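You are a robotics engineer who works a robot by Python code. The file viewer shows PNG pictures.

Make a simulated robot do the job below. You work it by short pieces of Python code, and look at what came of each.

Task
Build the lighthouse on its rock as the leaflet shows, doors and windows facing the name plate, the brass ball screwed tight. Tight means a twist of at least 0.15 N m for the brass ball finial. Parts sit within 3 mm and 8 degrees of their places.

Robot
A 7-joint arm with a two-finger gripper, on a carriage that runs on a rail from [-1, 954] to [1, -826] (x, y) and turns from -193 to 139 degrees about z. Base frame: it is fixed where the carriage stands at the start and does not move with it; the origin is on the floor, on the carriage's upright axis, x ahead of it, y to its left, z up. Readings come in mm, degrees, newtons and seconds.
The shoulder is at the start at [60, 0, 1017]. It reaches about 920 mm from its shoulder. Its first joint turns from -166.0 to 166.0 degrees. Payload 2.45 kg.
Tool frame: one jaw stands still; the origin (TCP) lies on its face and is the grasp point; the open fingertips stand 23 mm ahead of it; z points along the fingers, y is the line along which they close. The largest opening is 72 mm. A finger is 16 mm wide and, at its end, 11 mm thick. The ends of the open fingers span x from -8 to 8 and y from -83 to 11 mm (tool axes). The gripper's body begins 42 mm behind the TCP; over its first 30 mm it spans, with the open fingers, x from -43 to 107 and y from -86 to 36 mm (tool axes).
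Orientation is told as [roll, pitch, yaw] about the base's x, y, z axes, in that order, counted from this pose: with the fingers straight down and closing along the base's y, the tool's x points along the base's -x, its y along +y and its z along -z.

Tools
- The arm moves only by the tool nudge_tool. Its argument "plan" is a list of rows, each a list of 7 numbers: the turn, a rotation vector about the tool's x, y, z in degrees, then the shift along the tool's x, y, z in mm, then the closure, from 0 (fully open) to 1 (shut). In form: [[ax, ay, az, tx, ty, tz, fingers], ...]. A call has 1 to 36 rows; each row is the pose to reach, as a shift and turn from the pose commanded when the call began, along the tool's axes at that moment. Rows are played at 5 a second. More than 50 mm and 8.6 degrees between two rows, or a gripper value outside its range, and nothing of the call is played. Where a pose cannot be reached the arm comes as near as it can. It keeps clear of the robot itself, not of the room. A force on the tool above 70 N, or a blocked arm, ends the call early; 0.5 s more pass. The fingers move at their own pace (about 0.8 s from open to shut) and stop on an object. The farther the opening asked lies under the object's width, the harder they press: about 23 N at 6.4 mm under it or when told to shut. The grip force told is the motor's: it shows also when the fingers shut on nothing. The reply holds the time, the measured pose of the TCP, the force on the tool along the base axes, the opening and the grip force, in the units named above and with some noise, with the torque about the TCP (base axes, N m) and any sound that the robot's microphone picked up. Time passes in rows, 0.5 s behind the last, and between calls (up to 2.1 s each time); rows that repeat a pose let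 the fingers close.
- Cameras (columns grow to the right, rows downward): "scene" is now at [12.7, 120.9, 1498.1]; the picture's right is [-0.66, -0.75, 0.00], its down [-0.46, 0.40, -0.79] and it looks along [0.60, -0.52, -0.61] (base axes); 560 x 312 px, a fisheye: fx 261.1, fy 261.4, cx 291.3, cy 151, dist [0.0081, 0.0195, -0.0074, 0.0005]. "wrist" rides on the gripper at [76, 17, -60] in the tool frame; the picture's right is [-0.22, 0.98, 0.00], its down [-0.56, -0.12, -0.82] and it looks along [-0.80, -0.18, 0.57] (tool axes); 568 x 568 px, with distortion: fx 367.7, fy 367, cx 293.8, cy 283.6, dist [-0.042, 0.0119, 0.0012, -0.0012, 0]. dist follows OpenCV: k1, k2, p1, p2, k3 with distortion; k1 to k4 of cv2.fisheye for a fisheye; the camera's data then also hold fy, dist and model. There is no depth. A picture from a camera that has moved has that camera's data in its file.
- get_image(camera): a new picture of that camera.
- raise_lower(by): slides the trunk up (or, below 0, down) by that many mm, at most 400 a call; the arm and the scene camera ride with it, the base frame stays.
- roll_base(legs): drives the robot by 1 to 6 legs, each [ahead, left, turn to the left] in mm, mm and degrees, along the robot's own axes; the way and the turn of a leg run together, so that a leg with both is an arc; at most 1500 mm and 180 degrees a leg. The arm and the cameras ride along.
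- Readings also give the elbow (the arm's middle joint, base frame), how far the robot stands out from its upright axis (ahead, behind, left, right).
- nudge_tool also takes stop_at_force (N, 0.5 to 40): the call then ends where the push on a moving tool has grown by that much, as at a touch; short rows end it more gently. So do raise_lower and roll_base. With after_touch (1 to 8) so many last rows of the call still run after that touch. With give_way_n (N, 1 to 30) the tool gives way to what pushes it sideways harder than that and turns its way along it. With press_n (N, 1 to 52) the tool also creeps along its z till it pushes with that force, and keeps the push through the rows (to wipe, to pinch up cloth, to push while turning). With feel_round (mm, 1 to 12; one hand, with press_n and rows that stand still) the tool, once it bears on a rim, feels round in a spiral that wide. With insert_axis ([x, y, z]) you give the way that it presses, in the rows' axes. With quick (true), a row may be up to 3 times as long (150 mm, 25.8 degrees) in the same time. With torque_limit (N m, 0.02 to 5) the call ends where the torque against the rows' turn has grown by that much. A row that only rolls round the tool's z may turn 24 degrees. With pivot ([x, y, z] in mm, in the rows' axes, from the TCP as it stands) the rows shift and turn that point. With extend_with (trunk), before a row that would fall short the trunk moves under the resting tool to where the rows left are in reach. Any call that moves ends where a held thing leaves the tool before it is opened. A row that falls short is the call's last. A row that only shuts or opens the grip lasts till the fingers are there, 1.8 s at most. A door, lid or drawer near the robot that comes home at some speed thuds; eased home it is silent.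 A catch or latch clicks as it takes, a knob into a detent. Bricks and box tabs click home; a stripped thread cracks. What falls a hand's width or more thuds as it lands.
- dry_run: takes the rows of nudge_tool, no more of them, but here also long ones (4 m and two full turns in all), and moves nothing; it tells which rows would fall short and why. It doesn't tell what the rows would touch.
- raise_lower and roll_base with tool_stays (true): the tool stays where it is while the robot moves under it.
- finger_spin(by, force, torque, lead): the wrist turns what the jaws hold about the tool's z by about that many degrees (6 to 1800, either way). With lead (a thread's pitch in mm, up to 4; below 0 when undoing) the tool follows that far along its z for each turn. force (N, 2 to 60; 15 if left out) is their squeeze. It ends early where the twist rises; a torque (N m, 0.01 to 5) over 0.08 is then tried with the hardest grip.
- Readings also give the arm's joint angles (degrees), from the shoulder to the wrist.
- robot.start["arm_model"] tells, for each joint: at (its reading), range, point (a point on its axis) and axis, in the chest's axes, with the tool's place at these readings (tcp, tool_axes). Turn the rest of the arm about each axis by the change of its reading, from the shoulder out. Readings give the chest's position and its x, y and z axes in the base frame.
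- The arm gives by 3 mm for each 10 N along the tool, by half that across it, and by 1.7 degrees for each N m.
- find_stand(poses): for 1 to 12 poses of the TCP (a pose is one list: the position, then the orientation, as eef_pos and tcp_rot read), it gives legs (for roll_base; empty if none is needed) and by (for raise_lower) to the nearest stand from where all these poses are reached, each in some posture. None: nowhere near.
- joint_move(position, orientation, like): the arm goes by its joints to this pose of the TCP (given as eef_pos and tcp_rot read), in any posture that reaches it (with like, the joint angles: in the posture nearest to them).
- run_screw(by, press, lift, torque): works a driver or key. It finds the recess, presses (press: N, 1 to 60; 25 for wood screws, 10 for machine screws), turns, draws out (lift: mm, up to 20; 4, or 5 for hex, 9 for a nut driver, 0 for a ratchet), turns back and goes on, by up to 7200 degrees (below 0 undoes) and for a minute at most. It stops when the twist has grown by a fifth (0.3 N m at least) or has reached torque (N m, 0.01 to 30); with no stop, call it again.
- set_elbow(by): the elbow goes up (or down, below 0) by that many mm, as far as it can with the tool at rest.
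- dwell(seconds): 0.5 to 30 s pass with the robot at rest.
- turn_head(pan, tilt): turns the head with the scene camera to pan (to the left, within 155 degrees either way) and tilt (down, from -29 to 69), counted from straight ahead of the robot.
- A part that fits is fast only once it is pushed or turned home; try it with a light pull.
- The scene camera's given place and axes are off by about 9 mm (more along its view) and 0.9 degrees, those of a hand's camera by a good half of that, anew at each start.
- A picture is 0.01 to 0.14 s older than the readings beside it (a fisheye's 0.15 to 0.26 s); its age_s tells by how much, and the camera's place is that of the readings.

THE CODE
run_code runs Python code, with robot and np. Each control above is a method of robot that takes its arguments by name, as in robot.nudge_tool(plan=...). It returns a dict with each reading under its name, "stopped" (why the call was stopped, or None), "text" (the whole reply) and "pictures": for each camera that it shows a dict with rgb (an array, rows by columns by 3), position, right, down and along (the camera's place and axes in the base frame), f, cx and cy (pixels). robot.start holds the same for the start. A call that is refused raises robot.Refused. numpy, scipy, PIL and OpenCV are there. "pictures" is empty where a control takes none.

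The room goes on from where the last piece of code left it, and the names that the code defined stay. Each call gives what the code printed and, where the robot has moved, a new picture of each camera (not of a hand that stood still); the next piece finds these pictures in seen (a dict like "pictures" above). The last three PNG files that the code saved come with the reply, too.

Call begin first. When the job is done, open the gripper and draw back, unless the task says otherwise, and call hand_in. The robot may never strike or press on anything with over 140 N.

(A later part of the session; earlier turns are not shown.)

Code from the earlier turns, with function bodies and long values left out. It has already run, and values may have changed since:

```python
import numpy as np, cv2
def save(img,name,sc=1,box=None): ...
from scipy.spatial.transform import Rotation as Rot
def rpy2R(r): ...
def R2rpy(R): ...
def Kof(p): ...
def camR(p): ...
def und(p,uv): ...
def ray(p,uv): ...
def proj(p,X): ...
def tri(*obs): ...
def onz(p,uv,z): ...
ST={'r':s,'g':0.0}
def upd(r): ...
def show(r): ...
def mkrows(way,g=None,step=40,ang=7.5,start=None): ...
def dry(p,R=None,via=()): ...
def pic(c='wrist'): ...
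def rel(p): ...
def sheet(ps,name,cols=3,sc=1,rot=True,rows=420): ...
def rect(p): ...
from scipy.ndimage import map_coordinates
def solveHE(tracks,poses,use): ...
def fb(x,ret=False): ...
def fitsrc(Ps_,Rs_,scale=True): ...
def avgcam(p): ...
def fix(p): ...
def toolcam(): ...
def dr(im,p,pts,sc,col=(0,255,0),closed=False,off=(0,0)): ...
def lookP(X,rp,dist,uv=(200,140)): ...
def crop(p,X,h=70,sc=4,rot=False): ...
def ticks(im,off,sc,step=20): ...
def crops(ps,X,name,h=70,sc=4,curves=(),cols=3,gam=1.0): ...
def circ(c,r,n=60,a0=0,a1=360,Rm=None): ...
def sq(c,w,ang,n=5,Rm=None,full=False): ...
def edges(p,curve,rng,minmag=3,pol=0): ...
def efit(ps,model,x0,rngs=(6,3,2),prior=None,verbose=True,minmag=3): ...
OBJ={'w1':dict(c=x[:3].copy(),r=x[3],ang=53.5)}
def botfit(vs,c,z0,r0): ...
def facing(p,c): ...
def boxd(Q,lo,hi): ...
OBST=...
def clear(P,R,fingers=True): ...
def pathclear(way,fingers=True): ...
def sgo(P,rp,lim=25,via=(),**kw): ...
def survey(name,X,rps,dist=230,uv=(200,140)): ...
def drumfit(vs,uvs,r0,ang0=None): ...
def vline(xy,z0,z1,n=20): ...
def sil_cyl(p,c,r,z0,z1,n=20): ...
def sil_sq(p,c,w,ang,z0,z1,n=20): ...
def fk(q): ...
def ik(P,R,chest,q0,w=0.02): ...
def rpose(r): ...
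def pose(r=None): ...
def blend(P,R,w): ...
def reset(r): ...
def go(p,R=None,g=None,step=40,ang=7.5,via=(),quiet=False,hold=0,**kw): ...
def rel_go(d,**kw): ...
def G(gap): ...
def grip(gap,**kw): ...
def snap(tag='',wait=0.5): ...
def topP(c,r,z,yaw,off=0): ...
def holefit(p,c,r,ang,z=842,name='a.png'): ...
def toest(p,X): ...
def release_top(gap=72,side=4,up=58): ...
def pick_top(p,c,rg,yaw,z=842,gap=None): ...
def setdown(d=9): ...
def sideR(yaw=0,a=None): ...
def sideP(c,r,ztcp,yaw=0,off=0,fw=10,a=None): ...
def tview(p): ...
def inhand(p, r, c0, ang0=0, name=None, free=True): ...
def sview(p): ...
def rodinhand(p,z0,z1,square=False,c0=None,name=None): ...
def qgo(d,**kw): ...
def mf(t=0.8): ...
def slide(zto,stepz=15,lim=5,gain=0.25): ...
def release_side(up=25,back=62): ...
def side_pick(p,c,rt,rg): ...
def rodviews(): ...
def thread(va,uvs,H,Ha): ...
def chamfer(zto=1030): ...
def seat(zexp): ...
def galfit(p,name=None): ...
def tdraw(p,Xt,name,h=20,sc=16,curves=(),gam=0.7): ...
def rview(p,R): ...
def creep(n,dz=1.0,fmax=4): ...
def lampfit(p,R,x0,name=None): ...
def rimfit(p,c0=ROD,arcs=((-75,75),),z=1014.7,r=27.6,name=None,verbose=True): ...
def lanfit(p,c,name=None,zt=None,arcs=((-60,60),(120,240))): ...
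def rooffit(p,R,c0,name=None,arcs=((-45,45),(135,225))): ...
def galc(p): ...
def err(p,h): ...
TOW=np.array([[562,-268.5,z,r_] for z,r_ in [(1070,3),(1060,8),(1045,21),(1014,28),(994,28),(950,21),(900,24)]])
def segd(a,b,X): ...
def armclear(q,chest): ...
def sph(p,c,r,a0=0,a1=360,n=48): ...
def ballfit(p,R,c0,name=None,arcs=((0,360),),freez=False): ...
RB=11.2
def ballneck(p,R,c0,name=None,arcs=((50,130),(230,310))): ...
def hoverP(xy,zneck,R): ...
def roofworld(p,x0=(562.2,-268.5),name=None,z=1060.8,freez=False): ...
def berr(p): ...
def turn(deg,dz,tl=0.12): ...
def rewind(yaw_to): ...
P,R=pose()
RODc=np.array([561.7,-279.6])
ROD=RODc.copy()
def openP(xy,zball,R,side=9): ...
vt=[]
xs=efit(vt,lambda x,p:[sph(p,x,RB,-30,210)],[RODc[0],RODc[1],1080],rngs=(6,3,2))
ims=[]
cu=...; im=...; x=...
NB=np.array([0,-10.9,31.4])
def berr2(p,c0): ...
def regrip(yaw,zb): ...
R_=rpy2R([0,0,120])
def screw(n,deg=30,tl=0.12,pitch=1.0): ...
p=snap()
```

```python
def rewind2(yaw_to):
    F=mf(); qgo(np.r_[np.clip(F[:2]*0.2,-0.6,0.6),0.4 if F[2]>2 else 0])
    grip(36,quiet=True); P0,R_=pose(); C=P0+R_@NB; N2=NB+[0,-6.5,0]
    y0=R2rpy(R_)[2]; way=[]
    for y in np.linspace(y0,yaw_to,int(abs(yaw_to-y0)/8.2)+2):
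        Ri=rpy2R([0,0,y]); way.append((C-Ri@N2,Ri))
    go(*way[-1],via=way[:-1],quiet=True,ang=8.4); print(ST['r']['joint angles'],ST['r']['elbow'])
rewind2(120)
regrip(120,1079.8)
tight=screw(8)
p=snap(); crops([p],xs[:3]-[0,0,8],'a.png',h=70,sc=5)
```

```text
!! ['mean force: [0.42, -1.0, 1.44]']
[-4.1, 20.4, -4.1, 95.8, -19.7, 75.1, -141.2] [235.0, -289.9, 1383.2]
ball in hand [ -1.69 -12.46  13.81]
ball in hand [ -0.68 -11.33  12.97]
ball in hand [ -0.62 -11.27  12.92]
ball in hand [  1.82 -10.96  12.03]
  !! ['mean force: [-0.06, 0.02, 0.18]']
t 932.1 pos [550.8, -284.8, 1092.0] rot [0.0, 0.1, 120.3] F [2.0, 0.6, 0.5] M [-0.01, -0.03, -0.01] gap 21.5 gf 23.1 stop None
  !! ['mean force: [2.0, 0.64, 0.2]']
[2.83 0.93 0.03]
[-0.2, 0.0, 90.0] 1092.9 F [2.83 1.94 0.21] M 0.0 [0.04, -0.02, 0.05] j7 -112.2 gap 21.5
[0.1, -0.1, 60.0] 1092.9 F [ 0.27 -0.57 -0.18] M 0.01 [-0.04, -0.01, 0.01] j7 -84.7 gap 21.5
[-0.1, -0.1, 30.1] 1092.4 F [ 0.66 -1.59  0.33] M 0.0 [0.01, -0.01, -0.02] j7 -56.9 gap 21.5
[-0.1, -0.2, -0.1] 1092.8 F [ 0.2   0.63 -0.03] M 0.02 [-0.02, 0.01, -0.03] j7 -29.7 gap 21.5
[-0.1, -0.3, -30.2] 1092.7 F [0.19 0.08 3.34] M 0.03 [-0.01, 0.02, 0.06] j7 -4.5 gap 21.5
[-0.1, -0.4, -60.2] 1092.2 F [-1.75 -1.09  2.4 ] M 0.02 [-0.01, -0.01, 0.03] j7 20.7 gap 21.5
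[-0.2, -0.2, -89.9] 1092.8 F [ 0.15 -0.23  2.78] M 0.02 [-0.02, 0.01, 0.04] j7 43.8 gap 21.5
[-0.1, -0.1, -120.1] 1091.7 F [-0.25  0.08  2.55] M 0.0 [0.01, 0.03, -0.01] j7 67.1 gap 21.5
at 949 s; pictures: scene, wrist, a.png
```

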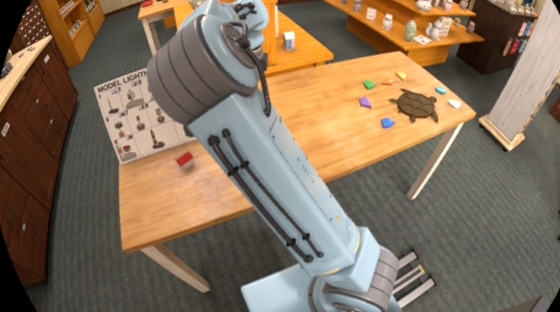

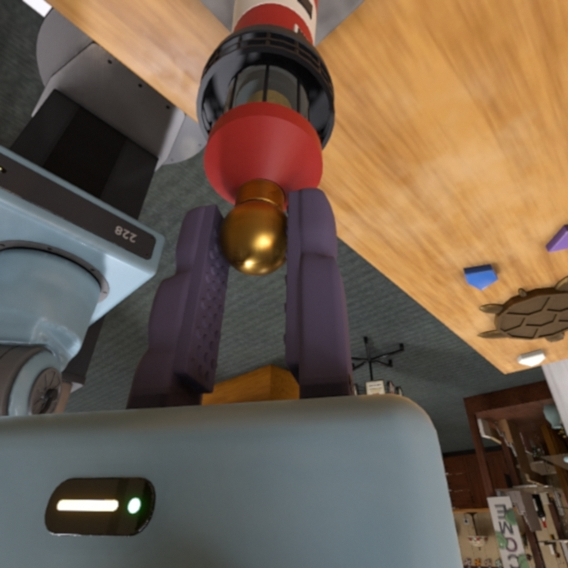

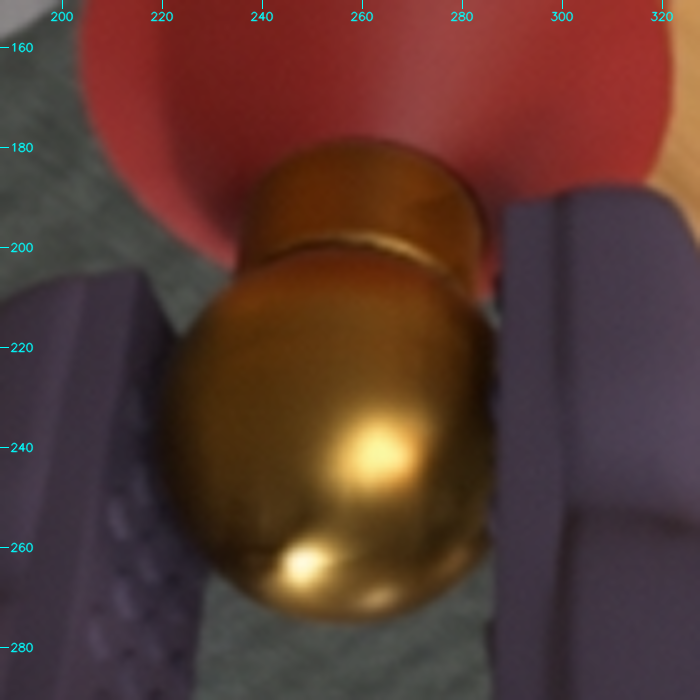

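```python
rewind2(120)
regrip(120,1079.3)
F=mf(); qgo(np.r_[np.clip(F[:2]*0.2,-0.6,0.6),0])
tight=screw(12,deg=20,tl=0.1)
p=snap(); crops([p],xs[:3]-[0,0,8],'a.png',h=70,sc=5)
```

```text
!! ['mean force: [1.07, -0.6, 0.99]']
[-3.3, 20.4, -3.1, 96.1, -19.9, 74.7, -140.5] [238.4, -293.3, 1381.6]
ball in hand [  0.13 -11.96  11.96]
ball in hand [ -1.47 -11.41  13.03]
ball in hand [ -0.01 -11.29  13.01]
  !! ['mean force: [-0.28, -0.08, -0.04]']
t 963.4 pos [549.9, -285.2, 1091.6] rot [0.0, 0.2, 119.8] F [2.5, 0.8, 0.6] M [0.03, 0.02, 0.0] gap 21.5 gf 22.5 stop None
  !! ['mean force: [1.11, 0.44, 0.29]']
[2.1  1.05 0.63]
[0.0, 0.1, 100.0] 1092.4 F [-0.15  2.57  0.  ] M 0.0 [0.01, 0.04, 0.01] j7 -121.1 gap 21.5
[-0.1, 0.1, 79.9] 1091.3 F [3.89 1.53 0.64] M 0.07 [0.03, -0.02, 0.03] j7 -102.7 gap 21.5
[0.0, 0.2, 59.8] 1091.6 F [ 0.46  0.   -0.01] M 0.07 [0.0, 0.0, -0.01] j7 -83.9 gap 21.5
[0.0, 0.1, 40.0] 1092.6 F [ 0.54 -1.31  0.13] M -0.01 [0.01, 0.0, -0.01] j7 -65.4 gap 21.5
[0.0, 0.1, 19.8] 1091.7 F [-0.97 -1.05  2.88] M 0.06 [-0.01, 0.0, 0.01] j7 -47.1 gap 21.5
[-0.1, -0.1, 0.0] 1092.6 F [ 0.86 -0.36  2.43] M 0.07 [0.03, 0.01, 0.09] j7 -30.0 gap 21.5
[-0.1, -0.3, -19.8] 1091.7 F [ 2.75 -0.93  2.91] M 0.11 [-0.01, -0.01, 0.09] j7 -12.7 gap 21.5
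[-0.1, -0.3, -39.9] 1091.6 F [ 0.3  -0.95  4.88] M 0.05 [-0.04, 0.01, 0.05] j7 4.4 gap 21.5
[-0.2, -0.2, -59.8] 1092.2 F [-3.84 -1.85  2.72] M 0.08 [-0.03, 0.04, 0.06] j7 20.0 gap 21.5
[-0.2, 0.0, -80.2] 1092.6 F [-3.1  -0.44 -0.2 ] M 0.11 [0.0, -0.01, 0.04] j7 36.4 gap 21.5
[-0.2, 0.0, -100.0] 1091.8 F [1.34 1.35 3.1 ] M 0.06 [-0.03, -0.01, 0.0] j7 52.2 gap 21.5
[-0.1, -0.2, -120.0] 1091.1 F [1.16 1.99 4.92] M 0.09 [0.07, 0.07, 0.02] j7 66.9 gap 21.5
at 990 s; pictures: scene, wrist, a.png
```

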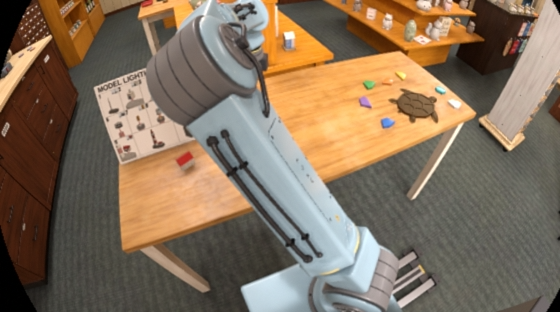

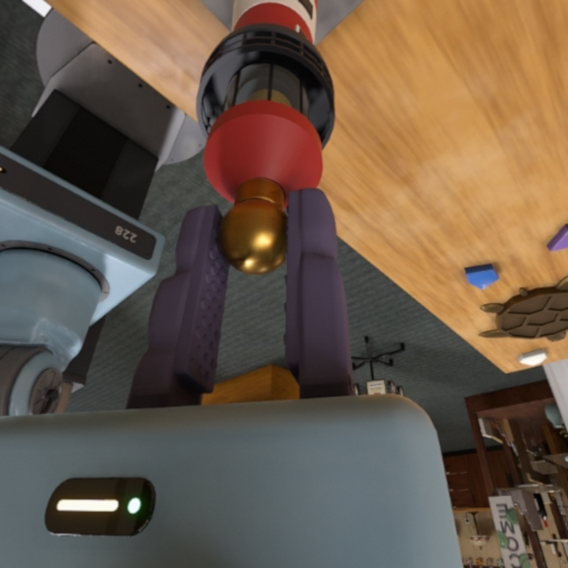

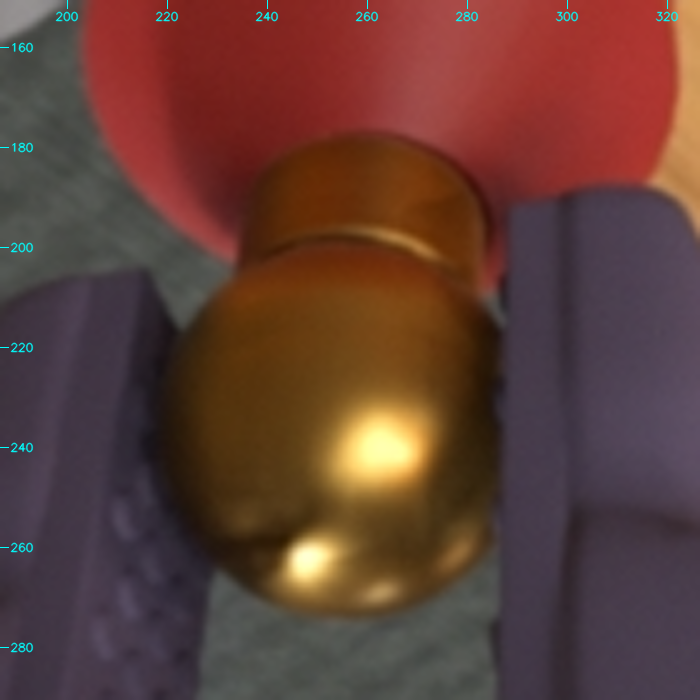

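```python
def axM(r):
    P,R_=rpose(r); rr=R_@NB/1000; F=np.array(r.get('mean force',r['ft_force'])); return r['moment'][2]-(rr[0]*F[1]-rr[1]*F[0])
def screw2(n,deg=10,tl=0.25,goal=0.2):
    for i in range(n):
        r=turn(deg,0,tl); m=[axM(r)]
        for k in range(3): F=mf(0.5); m.append(axM(ST['r']))
        rr=ST['r']; print(rr['tcp_rot'][2],rr['eef_pos'][2],'F',F,'M',np.round(m,2),'mean %.3f'%np.mean(m),'gap',rr['finger_gap'])
        if r['stopped'] or np.mean(m)>goal: return True
        d=np.r_[np.clip(F[:2]*0.2,-0.6,0.6)*(np.linalg.norm(F[:2])>1.5),0.3 if F[2]>4 else 0]
        if np.any(d): qgo(d)
    return False
pold=p
rewind2(120)
regrip(120,1079.2)
F=mf(); qgo(np.r_[np.clip(F[:2]*0.2,-0.6,0.6),0])
print('zero',np.mean([axM(upd(robot.dwell(seconds=0.5))) for i in range(4)]))
pz=snap()
tight=screw2(9)
p=snap(); crops([pz,p],xs[:3]-[0,0,30],'a.png',h=110,sc=3,gam=0.7)
```

```text
!! ['mean force: [-0.44, -0.35, 0.59]']
[-3.8, 20.5, -3.6, 96.2, -19.7, 74.5, -140.6] [233.9, -291.6, 1382.6]
ball in hand [ -0.29 -12.32  12.29]
ball in hand [  0.05 -10.85  11.81]
  !! ['mean force: [-0.16, -0.42, -0.12]']
t 1003.6 pos [551.0, -285.1, 1091.5] rot [0.0, 0.4, 120.1] F [2.0, 0.9, 0.7] M [-0.01, 0.01, -0.01] gap 21.3 gf 22.7 stop None
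  !! ['mean force: [1.34, 0.48, 0.12]']
[1.79 1.   0.18]
zero 0.009578951769430317
109.9 1090.0 F [0.21 2.79 0.29] M [0.07 0.01 0.05 0.03] mean 0.039 gap 21.3
100.1 1090.5 F [-1.71 -2.23 -0.25] M [0.07 0.04 0.06 0.02] mean 0.045 gap 21.3
89.9 1090.9 F [ 0.67  1.16 -0.09] M [0.1  0.07 0.02 0.02] mean 0.052 gap 21.3
80.1 1091.1 F [ 0.24 -0.23 -0.21] M [0.1  0.06 0.05 0.  ] mean 0.054 gap 21.3
70.1 1090.7 F [-0.47  0.73 -2.44] M [0.07 0.06 0.02 0.03] mean 0.046 gap 21.3
59.9 1091.1 F [-1.28 -1.57  0.01] M [0.1  0.07 0.03 0.07] mean 0.069 gap 21.3
49.9 1091.8 F [-0.44 -0.97  0.02] M [0.12 0.05 0.07 0.06] mean 0.076 gap 21.3
40.1 1091.5 F [-3.12  0.31 -0.24] M [0.08 0.05 0.05 0.08] mean 0.068 gap 21.3
30.2 1090.9 F [-0.79  2.45  0.39] M [0.12 0.07 0.07 0.08] mean 0.087 gap 21.3
at 1031 s; pictures: scene, wrist, a.png
```

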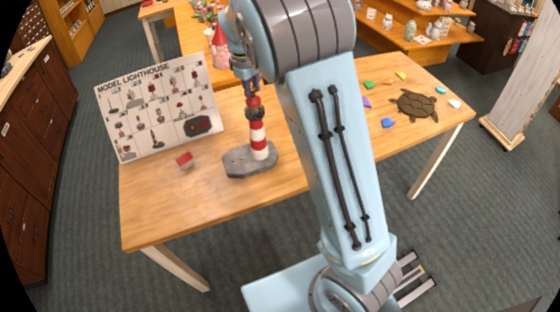

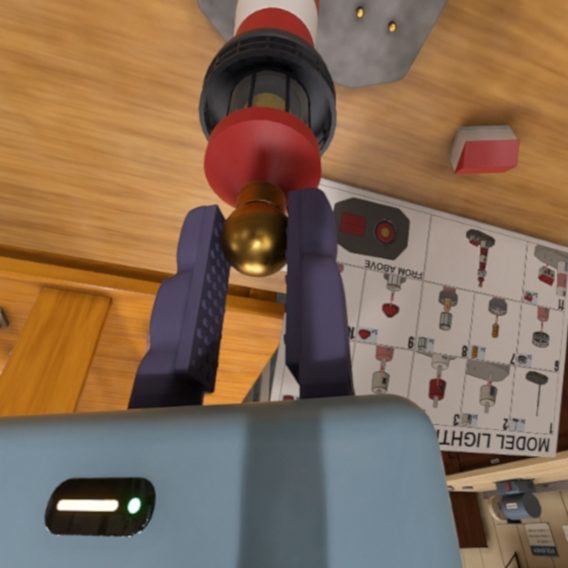

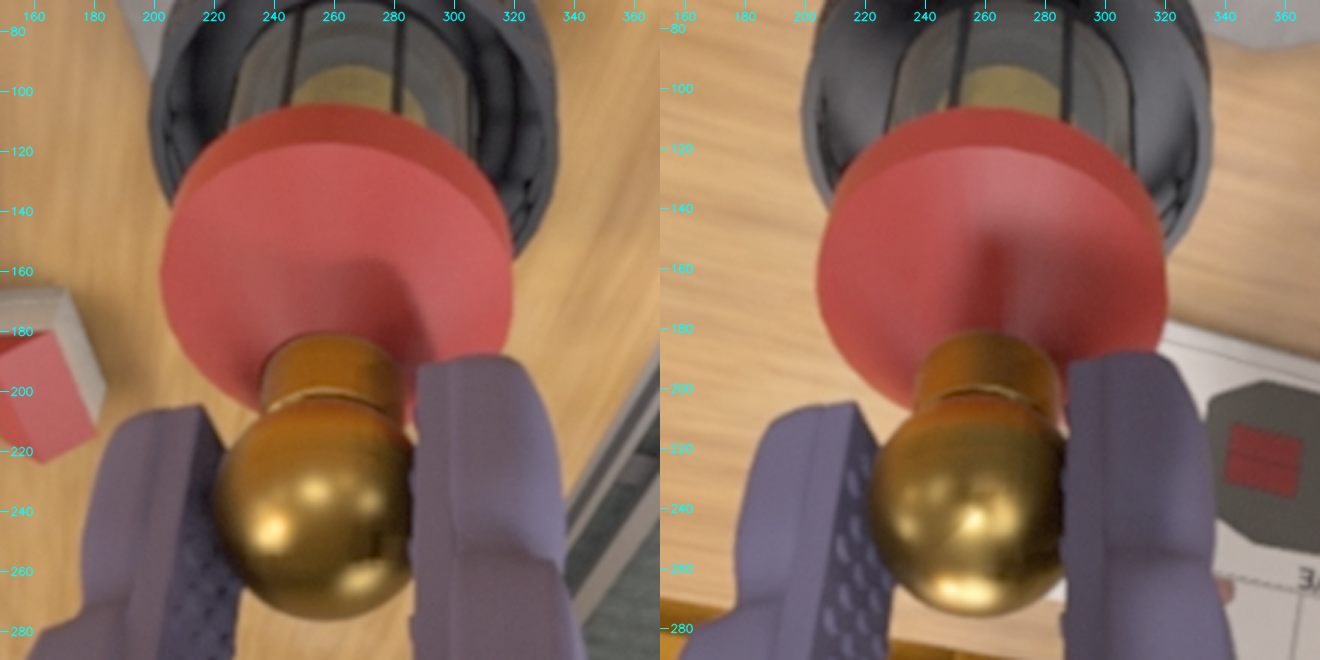

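```python
def screw3(n,deg=20,tl=0.2):
    for i in range(n):
        m0=axM(ST['r'])
        r=turn(deg,0,tl); m=[axM(r)]
        F=mf(0.5); m.append(axM(ST['r']))
        rr=ST['r']; print(rr['tcp_rot'][2],rr['eef_pos'][2],'F',F,'M0 %.2f'%m0,'M',np.round(m,2),'gap',rr['finger_gap'])
        if r['stopped'] or m[0]>0.22: return True
        d=np.r_[np.clip(F[:2]*0.2,-0.6,0.6)*(np.linalg.norm(F[:2])>1.5),0.3 if F[2]>4 else 0]
        if np.any(d): qgo(d)
    return False
tight=screw3(8)
p=snap(); crops([pold,p],xs[:3]-[0,0,30],'a.png',h=110,sc=3,gam=0.7)
```

```text
10.0 1091.5 F [-1.86  2.05 -3.2 ] M0 0.03 M [0.16 0.08] gap 21.3
STOP stopped in row 3: the torque grew by the amount asked; the commanded pose is now the measured one
-8.7 1092.0 F [0.49 0.92 0.04] M0 0.01 M [-0.05 -0.03] gap 21.3
at 1036 s; pictures: scene, wrist, a.png
```

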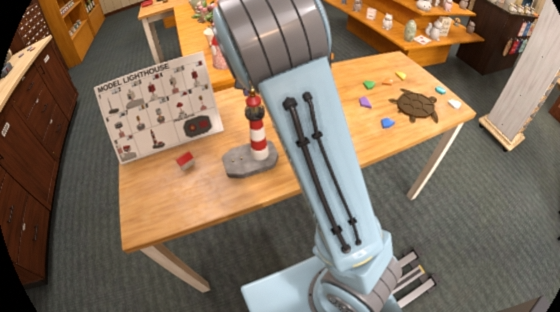

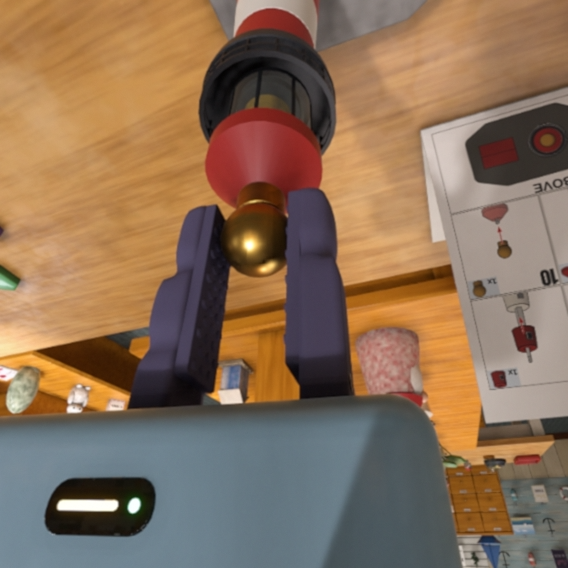

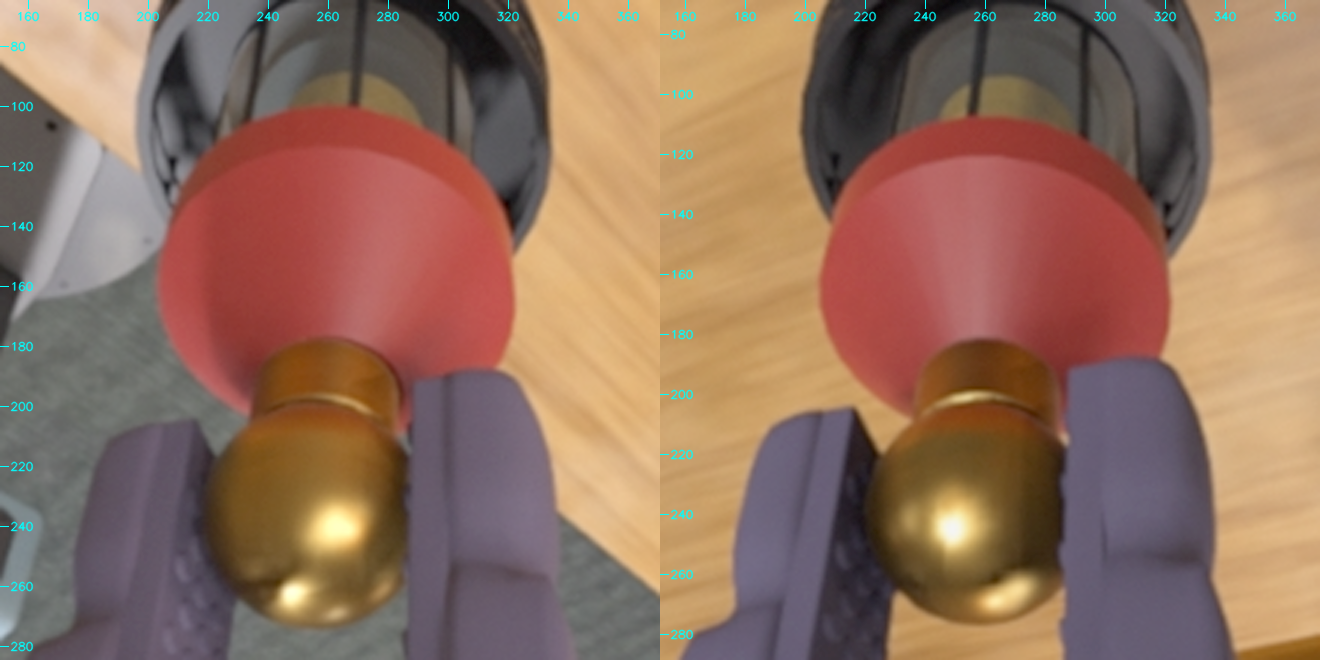

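```python
def turn_slow(deg,per,tl):
    P0,R_=pose(); n=int(np.ceil(abs(deg)/per)); rows=[]; C=P0+R_@NB
    for i in range(1,n+1):
        Rz=Rot.from_rotvec([0,0,-np.radians(deg*i/n)]).as_matrix(); Ri=Rz@R_; Pi=C-Ri@NB
        rows.append([float(v) for v in np.r_[np.degrees(Rot.from_matrix(R_.T@Ri).as_rotvec()),R_.T@(Pi-P0),ST['g']]])
    r=upd(robot.nudge_tool(plan=rows,torque_limit=tl))
    ST['est']=rpose(r) if r['stopped'] else (Pi,Ri)
    print([l for l in r['text'].split('\n') if l.startswith(('stop','heard','sound','micro'))]); return r
def ribs(p):
    f=facing(p,xs); a=np.radians(np.arange(f-50,f+50,0.5)); X=np.c_[xs[0]+0.5+17*np.cos(a),xs[1]+17*np.sin(a),0*a+1022]
    uv=proj(p,X); g=map_coordinates(p['rgb'].astype(float).sum(-1),[uv[:,1],uv[:,0]],order=1)
    return np.round(np.degrees(np.angle((-(g-g.mean())*np.exp(8j*a)).sum()))/8,1)
print('ribs',ribs(pold),ribs(pz),ribs(p))
for i in range(3):
    m0=np.mean([axM(upd(robot.dwell(seconds=0.5))) for k in range(2)])
    r=turn_slow(15,3,0.26); m=[axM(r)]; F=mf(0.5); m.append(axM(ST['r']))
    print(ST['r']['tcp_rot'][2],'F',F,'M0 %.2f'%m0,'M',np.round(m,2),'gap',r['finger_gap'])
    p=snap(); print('ribs',ribs(p))
    if r['stopped'] or m[0]>0.21: break
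    d=np.r_[np.clip(F[:2]*0.2,-0.6,0.6)*(np.linalg.norm(F[:2])>1.5),0]
    if np.any(d): qgo(d)
```

```text
ribs -1.0 -14.5 -12.4
[]
-23.3 F [-0.06  2.95 -0.12] M0 -0.03 M [0.21 0.23] gap 21.3
ribs -13.4
at 1040 s; pictures: scene, wrist
```

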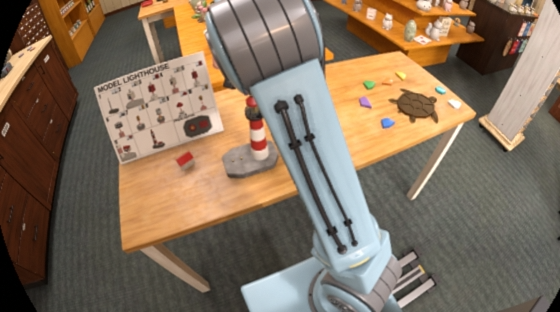

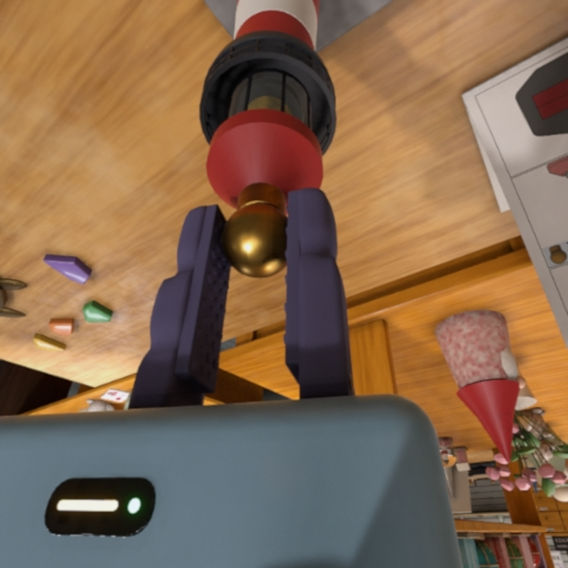

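```python
ms=[]
for k in range(5):
    r=upd(robot.dwell(seconds=0.5)); ms.append(axM(r))
print(np.round(ms,2),np.mean(ms),r['moment'],r['mean force'])
```

```text
[0.24 0.18 0.26 0.22 0.22] 0.2245610785613783 [0.04, 0.0, 0.2] [-0.64, 2.86, 0.17]
at 1042 s; pictures: scene, wrist
```

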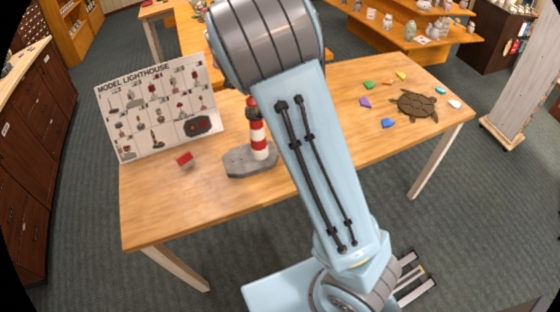

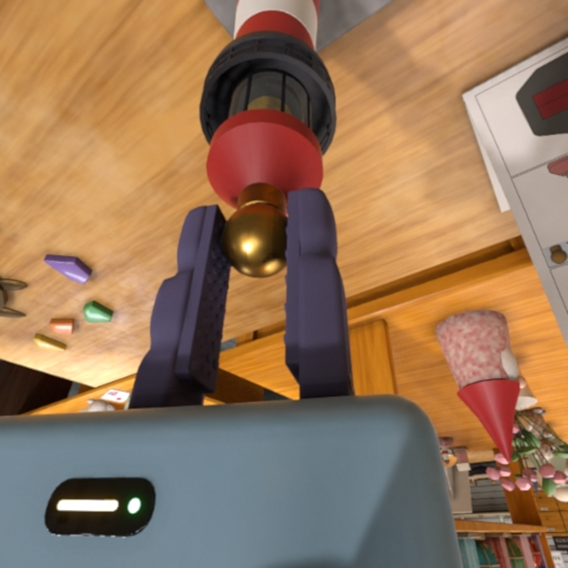

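```python
grip(40); P,R=pose(); P1=P+R[:,1]*6
go(P1+[0,0,60],R,via=[(P1,R)],step=12)
go([450,-200,1160],[0,0,-45],step=25,ang=5)
r=reset(robot.roll_base(legs=[[0,330,0]])); show(r); print(r['chest position'],r['joint angles'])
X=[561,-205,828]
vs=[]
for rp,dist in (([0,0,-60],215),([0,0,-100],215)):
    P=lookP(X,rp,dist,(200,150)); print(P); sgo(P,rp,via=[(P+[0,40,60],rp)] if not vs else (),step=30,ang=6); vs.append(snap('pegs'))
    print(vs[-1]['q'],armclear(vs[-1]['q'],np.array(ST['r']['chest position'])))
crops(vs,X,'a.png',h=60,sc=6)
```

```text
t 1043.0 pos [563.1, -269.6, 1091.8] rot [0.3, 0.2, -23.5] F [1.0, 3.7, -0.6] M [0.05, 0.0, 0.02] gap 39.8 gf 0.1 stop None
  !! ['mean force: [1.49, 3.54, 0.06]']
t 1045.3 pos [565.5, -266.4, 1150.1] rot [0.2, 0.2, -23.4] F [-0.1, 0.5, 0.1] M [0.02, 0.02, 0.01] gap 39.8 gf 0.0 stop None
t 1047.1 pos [450.4, -200.5, 1157.6] rot [-0.1, -0.1, -44.7] F [-0.6, -0.2, -0.7] M [0.0, 0.0, -0.01] gap 39.8 gf 0.0 stop None
t 1049.6 pos [450.4, 137.9, 1157.8] rot [-0.2, -0.1, -44.7] F [0.3, 0.0, 0.3] M [0.01, 0.02, -0.02] gap 39.8 gf 0.0 stop None
[0.1, 37.2, 1016.8] [-47.4, 8.2, -37.8, 103.4, -18.8, 83.2, 29.3]
[ 596.89 -152.79  936.47]
t 1053.7 pos [596.5, -152.2, 939.6] rot [0.1, -0.2, -60.1] F [-0.5, 0.2, 0.0] M [0.01, 0.02, 0.01] gap 39.8 gf 0.0 stop None
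[-1.3, 45.7, -34.8, 88.6, 12.3, 64.4, 0.3] 99.4127188967024
[ 622.06 -188.07  936.47]
t 1056.0 pos [622.4, -188.5, 936.7] rot [-0.1, 0.0, -99.9] F [0.9, -0.3, 0.6] M [0.04, -0.02, 0.02] gap 39.8 gf 0.0 stop None
[-1.3, 53.4, -44.4, 78.8, 18.0, 74.7, 30.5] 76.15607624279471
at 1057 s; pictures: scene, wrist, a.png
```

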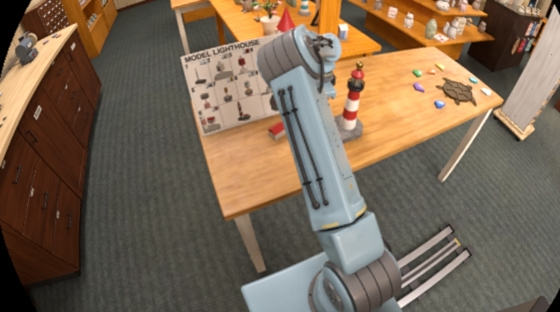

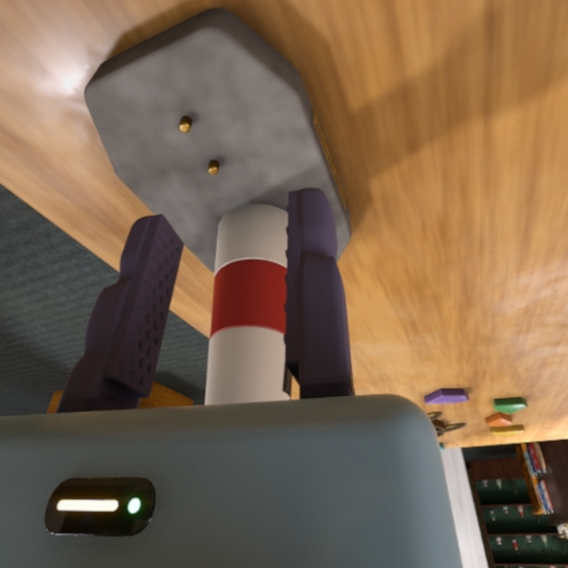

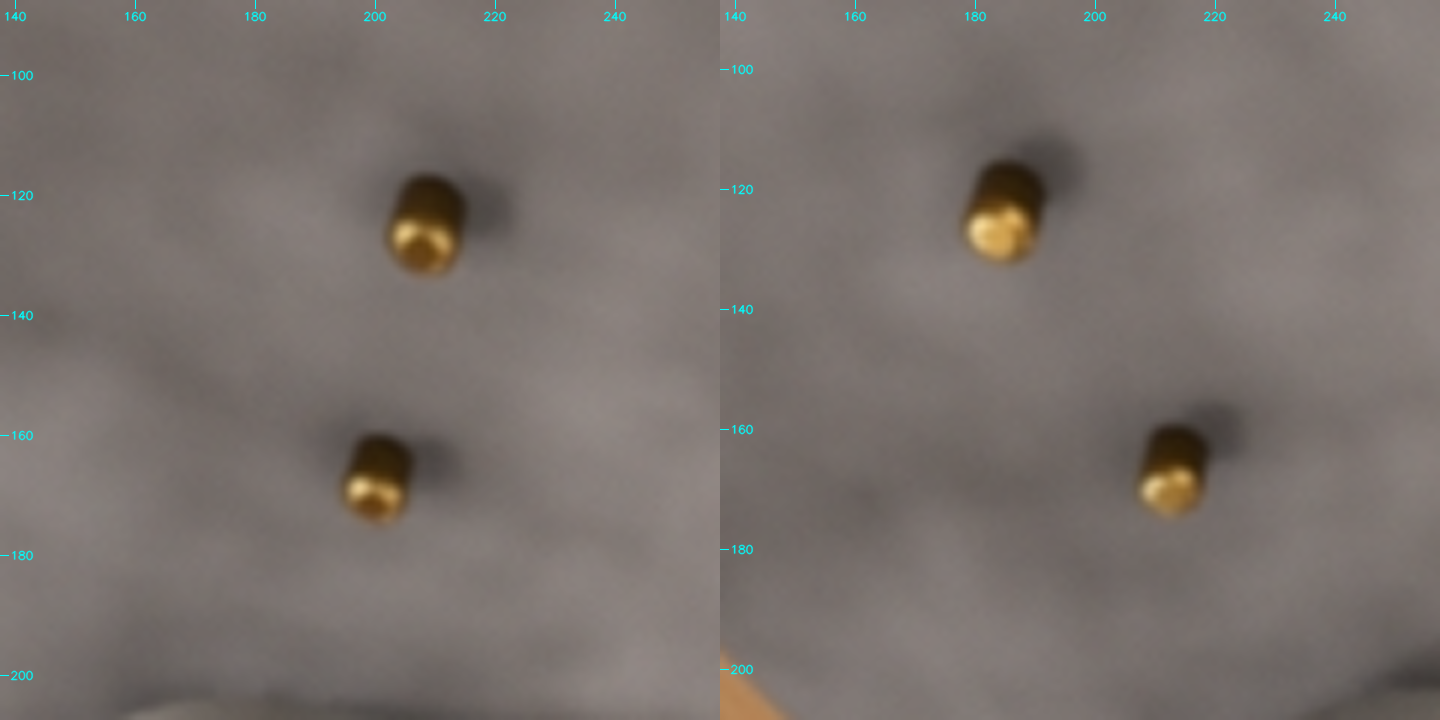

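```python
print(ST['r']['mean force'])
sgo([560,20,1000],[0,0,-80],via=[([615,-130,950],[0,0,-95])],step=25)
pg1,e1=tri((vs[0],(207.8,129.5)),(vs[1],(183.8,128))); pg2,e2=tri((vs[0],(199.8,171.3)),(vs[1],(212.5,170.7))); print(pg1,e1,pg2,e2)
for p,a,b in ((vs[0],(207.8,129.5),(199.8,171.3)),(vs[1],(183.8,128),(212.5,170.7))):
    q1,q2=onz(p,a,832.5),onz(p,b,832.5); print(q1,q2,np.linalg.norm(q1-q2),np.degrees(np.arctan2(*(q1-q2)[[1,0]]))-90)
A=55
for yb in (0,150,300):
  for P,yw in (([541,-195,858],-90),([620,-35,832],-69.6)):
    ch=np.array([0,yb,1017.]); q,e=ik(np.array(P,float),sideR(yw),ch,np.array([0,45,0,100,-60,-50,-60.])); print(yb,np.round(q),round(e,1),round(armclear(q,ch)),end=' | ')
    q,e=ik(np.array(P,float),sideR(yw),ch,np.array([0,45,0,100,-60,60,-100.])); print(np.round(q),round(e,1),round(armclear(q,ch)))
```

```text
[-0.02, -0.1, -0.23]
t 1059.0 pos [558.9, 19.4, 1000.0] rot [0.2, -0.1, -80.1] F [0.0, 0.1, 0.0] M [0.02, 0.04, -0.01] gap 39.8 gf 0.0 stop None
[ 564.8  -188.64  833.47] [0.34 0.34] [ 563.43 -216.57  832.95] [0.41 0.41]
[ 564.88 -188.92  832.5 ] [ 563.56 -216.44  832.5 ] 27.55795239106838 -2.757532001523032
[ 564.05 -189.42  832.5 ] [ 562.9  -217.31  832.5 ] 27.91184061799011 -2.3633937910784937
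0 [-24.  59. -42. 110. -57.  31. -53.] 0.0 119 | [ -5.  50. -14. 110. -88.  54. -42.] 0.0 119
0 [-37.  63. -38. 101. -59.  33. -54.] 0.0 278 | [-18.  55.  -9. 101. -92.  57. -45.] 0.0 278
150 [ -8.  63. -46. 102. -58.  19. -55.] 0.0 119 | [ 12.  53. -15. 102. -98.  46. -45.] 0.0 119
150 [-29.  69. -51. 103. -57.  10. -49.] 0.0 278 | [   2.   55.   -4.  103. -111.   53.  -41.] 0.0 278
300 [ 13.  66. -39.  84. -60.  19. -67.] 0.0 119 | [ 23.  60. -21.  84. -87.  33. -58.] 0.0 119
300 [  -0.   63.  -33.   96. -110.   21.  -23.] 0.1 278 | [  21.   57.   -0.   96. -122.   47.  -44.] 0.0 278
at 1059 s; pictures: scene, wrist
```

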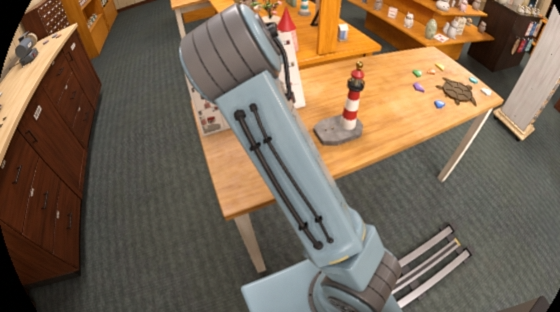

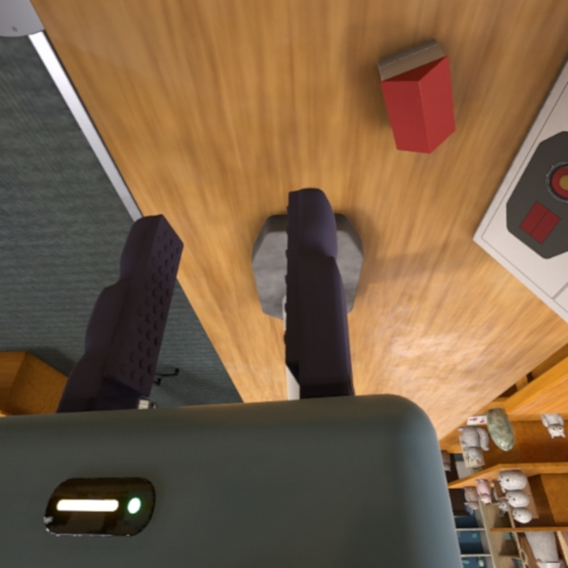

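```python
PEG=np.array([564.1,-202.9]); PA=-2.4
sgo([540,40,1020],[0,0,110],via=[([540,40,1020],[0,0,10])],ang=7,g=G(64))
r=reset(robot.roll_base(legs=[[0,70,0]])); show(r); print(r['chest position'],r['joint angles'])
YH=-69.6; Rh=sideR(YH); o=OBJ['house']
Ph=sideP(o['c'],20.3,885,YH,10,fw=8)
print(pathclear([(Ph+[-30,30,80],Rh),(Ph,Rh),(Ph-[0,0,52],Rh)]))
go(Ph,Rh,via=[(Ph+[-30,30,80],Rh)],step=20,ang=5)
p=snap(); ST['est']=p['est']=(p['Pt'],p['Rt']); print(p['q'],ST['r']['elbow'])
def houselines(x,ze=827.7,zr=843.0,Lh=27.2,Wh=20.3,full=False):
    a=np.radians(x[2]); n=np.array([np.cos(a),np.sin(a),0]); t=np.array([-n[1],n[0],0]); c=np.array([x[0],x[1],0.])
    E=lambda i,j: c+i*Wh*n+j*Lh*t+[0,0,ze]; Rr=lambda j: c+j*Lh*t+[0,0,zr]
    segs=[(E(1,-1),E(1,1)),(E(-1,-1),E(-1,1)),(E(1,1),Rr(1)),(E(-1,1),Rr(1)),(E(1,-1),Rr(-1)),(E(-1,-1),Rr(-1)),(Rr(-1),Rr(1))]
    ff=np.linspace(0,1,2) if full else np.linspace(0.12,0.88,12)
    return [a_+ff[:,None]*(b_-a_) for a_,b_ in segs]
xh=efit([p],lambda x,p:houselines(x),[o['c'][0],o['c'][1],20.4],rngs=(5,3,2))
crops([p],o['c'],'a.png',h=110,sc=4,curves=houselines(xh,full=True))
```

```text
t 1065.0 pos [540.2, 39.2, 1020.4] rot [-0.2, -0.1, 110.1] F [-1.1, -0.3, 0.4] M [0.03, 0.02, 0.02] gap 64.2 gf 0.1 stop None
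t 1066.2 pos [540.1, 107.5, 1021.0] rot [-0.2, -0.1, 110.0] F [-0.6, -0.4, 0.8] M [-0.02, -0.01, 0.01] gap 64.2 gf 0.1 stop None
[0.0, 107.8, 1016.3] [2.0, 24.1, 2.3, 103.7, -17.4, 61.0, -125.4]
{'rod': np.float64(204.26512887147226), 'leaf': np.float64(35.38750302618714)}
t 1070.0 pos [609.9, -37.3, 884.7] rot [-0.2, 55.0, 110.1] F [-0.4, -0.3, -0.1] M [0.01, 0.0, -0.01] gap 64.2 gf 0.0 stop None
[-26.4, 55.2, -39.9, 107.3, -76.0, 25.8, -45.8] [383.8, 241.2, 1224.5]
fit [641.38 -33.94  20.87] med 0.54 n 75
at 1070 s; pictures: scene, wrist, a.png
```

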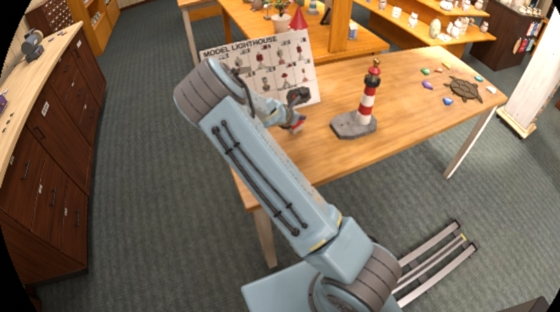

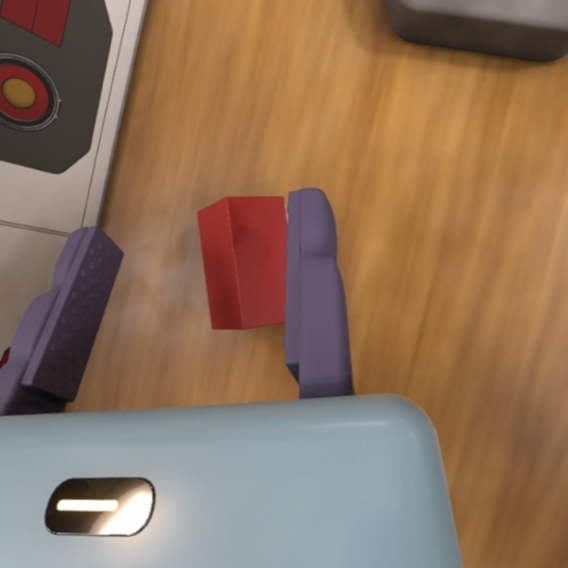

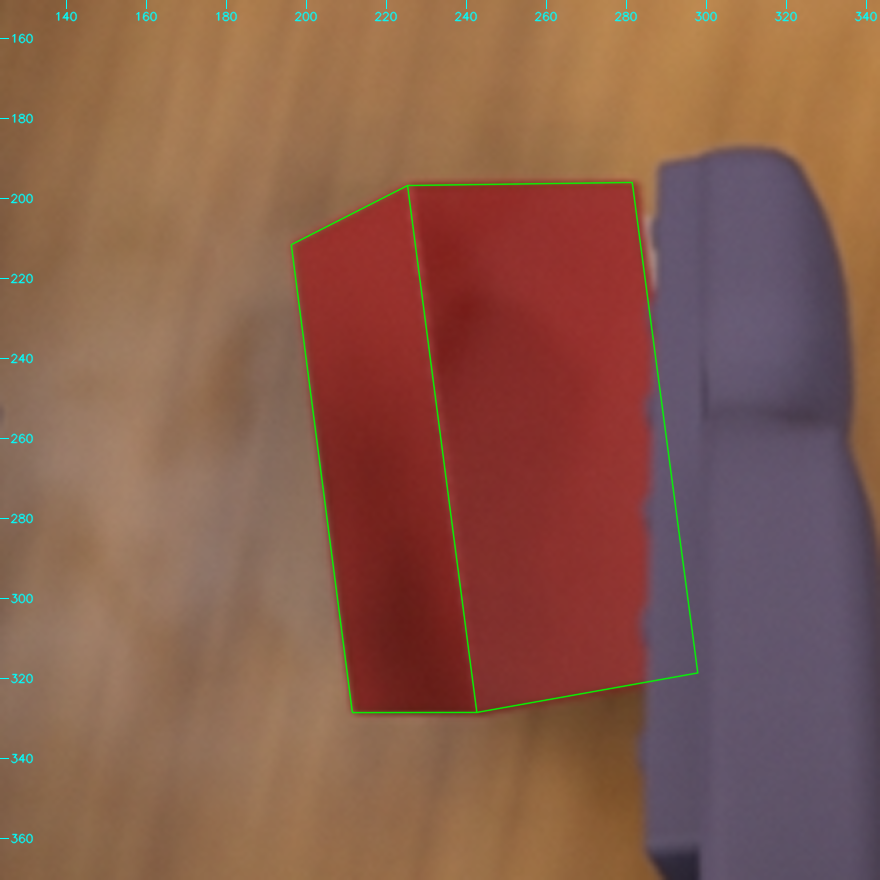

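```python
YH=xh[2]-90; Rh=sideR(YH); ce=toest(p,[xh[0],xh[1],827.7])
r=go(sideP(ce,20.3,832.3,YH,7,fw=8),Rh,step=4,stop_at_force=5); assert not r['stopped']
go(sideP(ce,20.3,832.3,YH,0.5,fw=8),Rh,quiet=True)
pa=snap(); zt=(pa['Pt'][2]+pose()[0][2])/2
def housefit(p,R,x0,name=None):
    d=rview(p,R)
    def m(x,q):
        s_=houselines(x,827.7-zt,843-zt,Lh=x[3]); return [s_[0],s_[2],s_[3][4:],s_[4],s_[5][4:],s_[6]]
    x=efit([d],m,x0,rngs=(7,4,2))
    if name: crops([d],[x[0],x[1],0],name,h=130,sc=3,curves=houselines(x,827.7-zt,843-zt,Lh=x[3],full=True))
    return x
h0=housefit(pa,Rh,np.r_[(ce-pose()[0])[:2],xh[2],27.2],'b.png')
grip(33)
rel_go([0,0,45],step=8)
pb=snap(); h1=housefit(pb,Rh,h0,'a.png')
```

```text
t 1073.8 pos [613.7, -38.2, 831.9] rot [0.6, 55.3, 111.2] F [0.6, 0.1, -0.5] M [-0.01, 0.03, 0.01] gap 64.2 gf 0.0 stop None
fit [22.24  1.25 20.25 27.3 ] med 0.3 n 64
t 1075.9 pos [619.2, -34.3, 831.6] rot [-0.2, 54.9, 110.8] F [-0.4, -0.3, 0.0] M [0.03, 0.0, 0.0] gap 40.9 gf 23.2 stop None
  !! ['mean force: [0.09, 0.02, 0.03]']
t 1077.4 pos [619.1, -35.4, 877.4] rot [-0.2, 54.8, 110.8] F [-0.6, -0.2, -0.6] M [0.01, 0.03, 0.02] gap 40.9 gf 22.6 stop None
fit [21.48  0.94 19.87 27.34] med 0.22 n 63
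at 1078 s; pictures: scene, wrist, b.png, a.png
```

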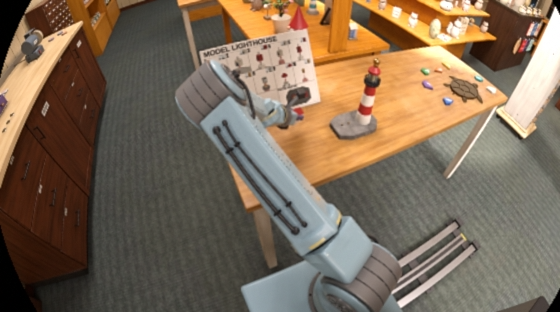

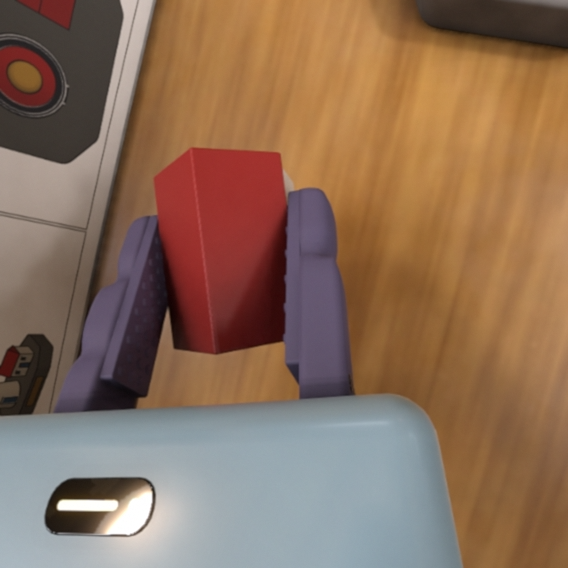

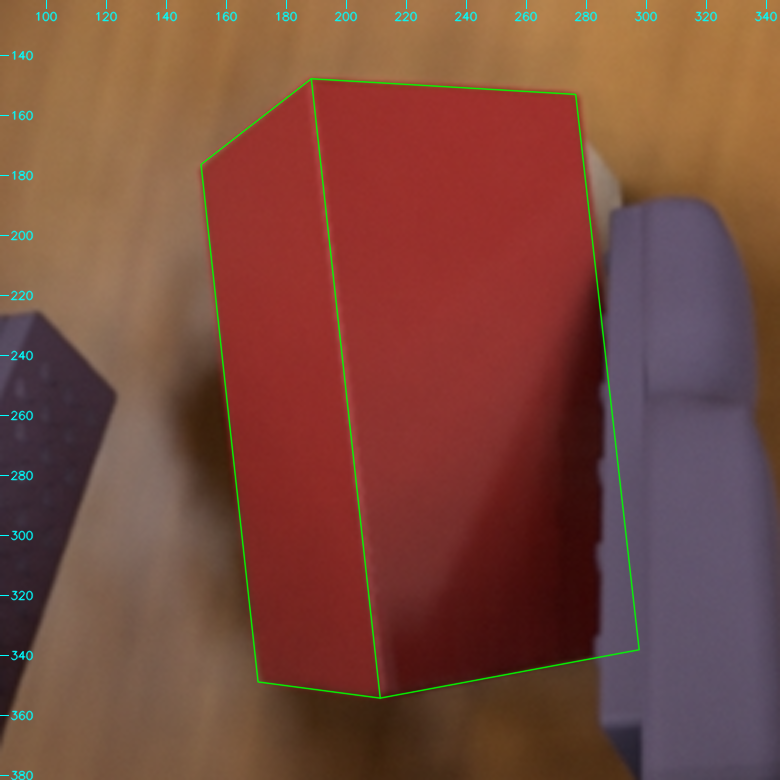

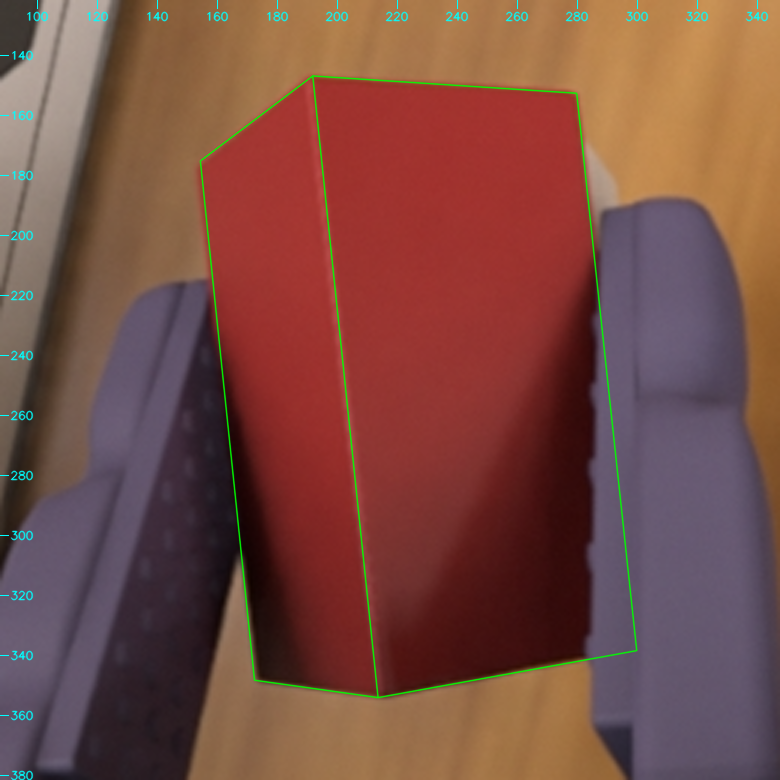

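```python
YP=YH+(PA-h1[2]); Rp=sideR(YP); hp=Rp@(Rh.T@np.array([h1[0],h1[1],0])); print(YP,hp)
Pab=np.r_[PEG-hp[:2],870]
print(pathclear([(Pab+[0,80,15],Rp),(Pab,Rp),(Pab-[0,0,12],Rp)]))
va=[]
for P in (Pab+[0,70,12],Pab+[0,55,0]):
    go(P,Rp,step=15,ang=4); va.append(snap('pegh'))
print(va[-1]['q'],armclear(va[-1]['q'],np.array(ST['r']['chest position'])))
crops(va,np.r_[PEG,832.5],'a.png',h=60,sc=6,curves=[circ([564.6,-189,832.8],1.5),circ([563.4,-216.8,832.8],1.5)])
```

```text
-91.398143631346 [20.24 -7.27 -0.  ]
{'rod': np.float64(56.56019561314926), 'leaf': np.float64(55.75568955438576)}
t 1080.0 pos [543.0, -123.2, 882.3] rot [0.2, 55.1, 89.0] F [-0.1, -0.2, -0.6] M [0.0, -0.03, -0.03] gap 40.9 gf 21.8 stop None
t 1081.3 pos [543.5, -140.2, 870.8] rot [0.3, 55.1, 89.0] F [-0.3, -0.3, -0.2] M [0.01, 0.04, -0.04] gap 40.9 gf 22.9 stop None
[-14.1, 56.1, -37.3, 107.0, -66.7, 34.1, -51.5] 169.60007286263777
at 1082 s; pictures: scene, wrist, a.png
```

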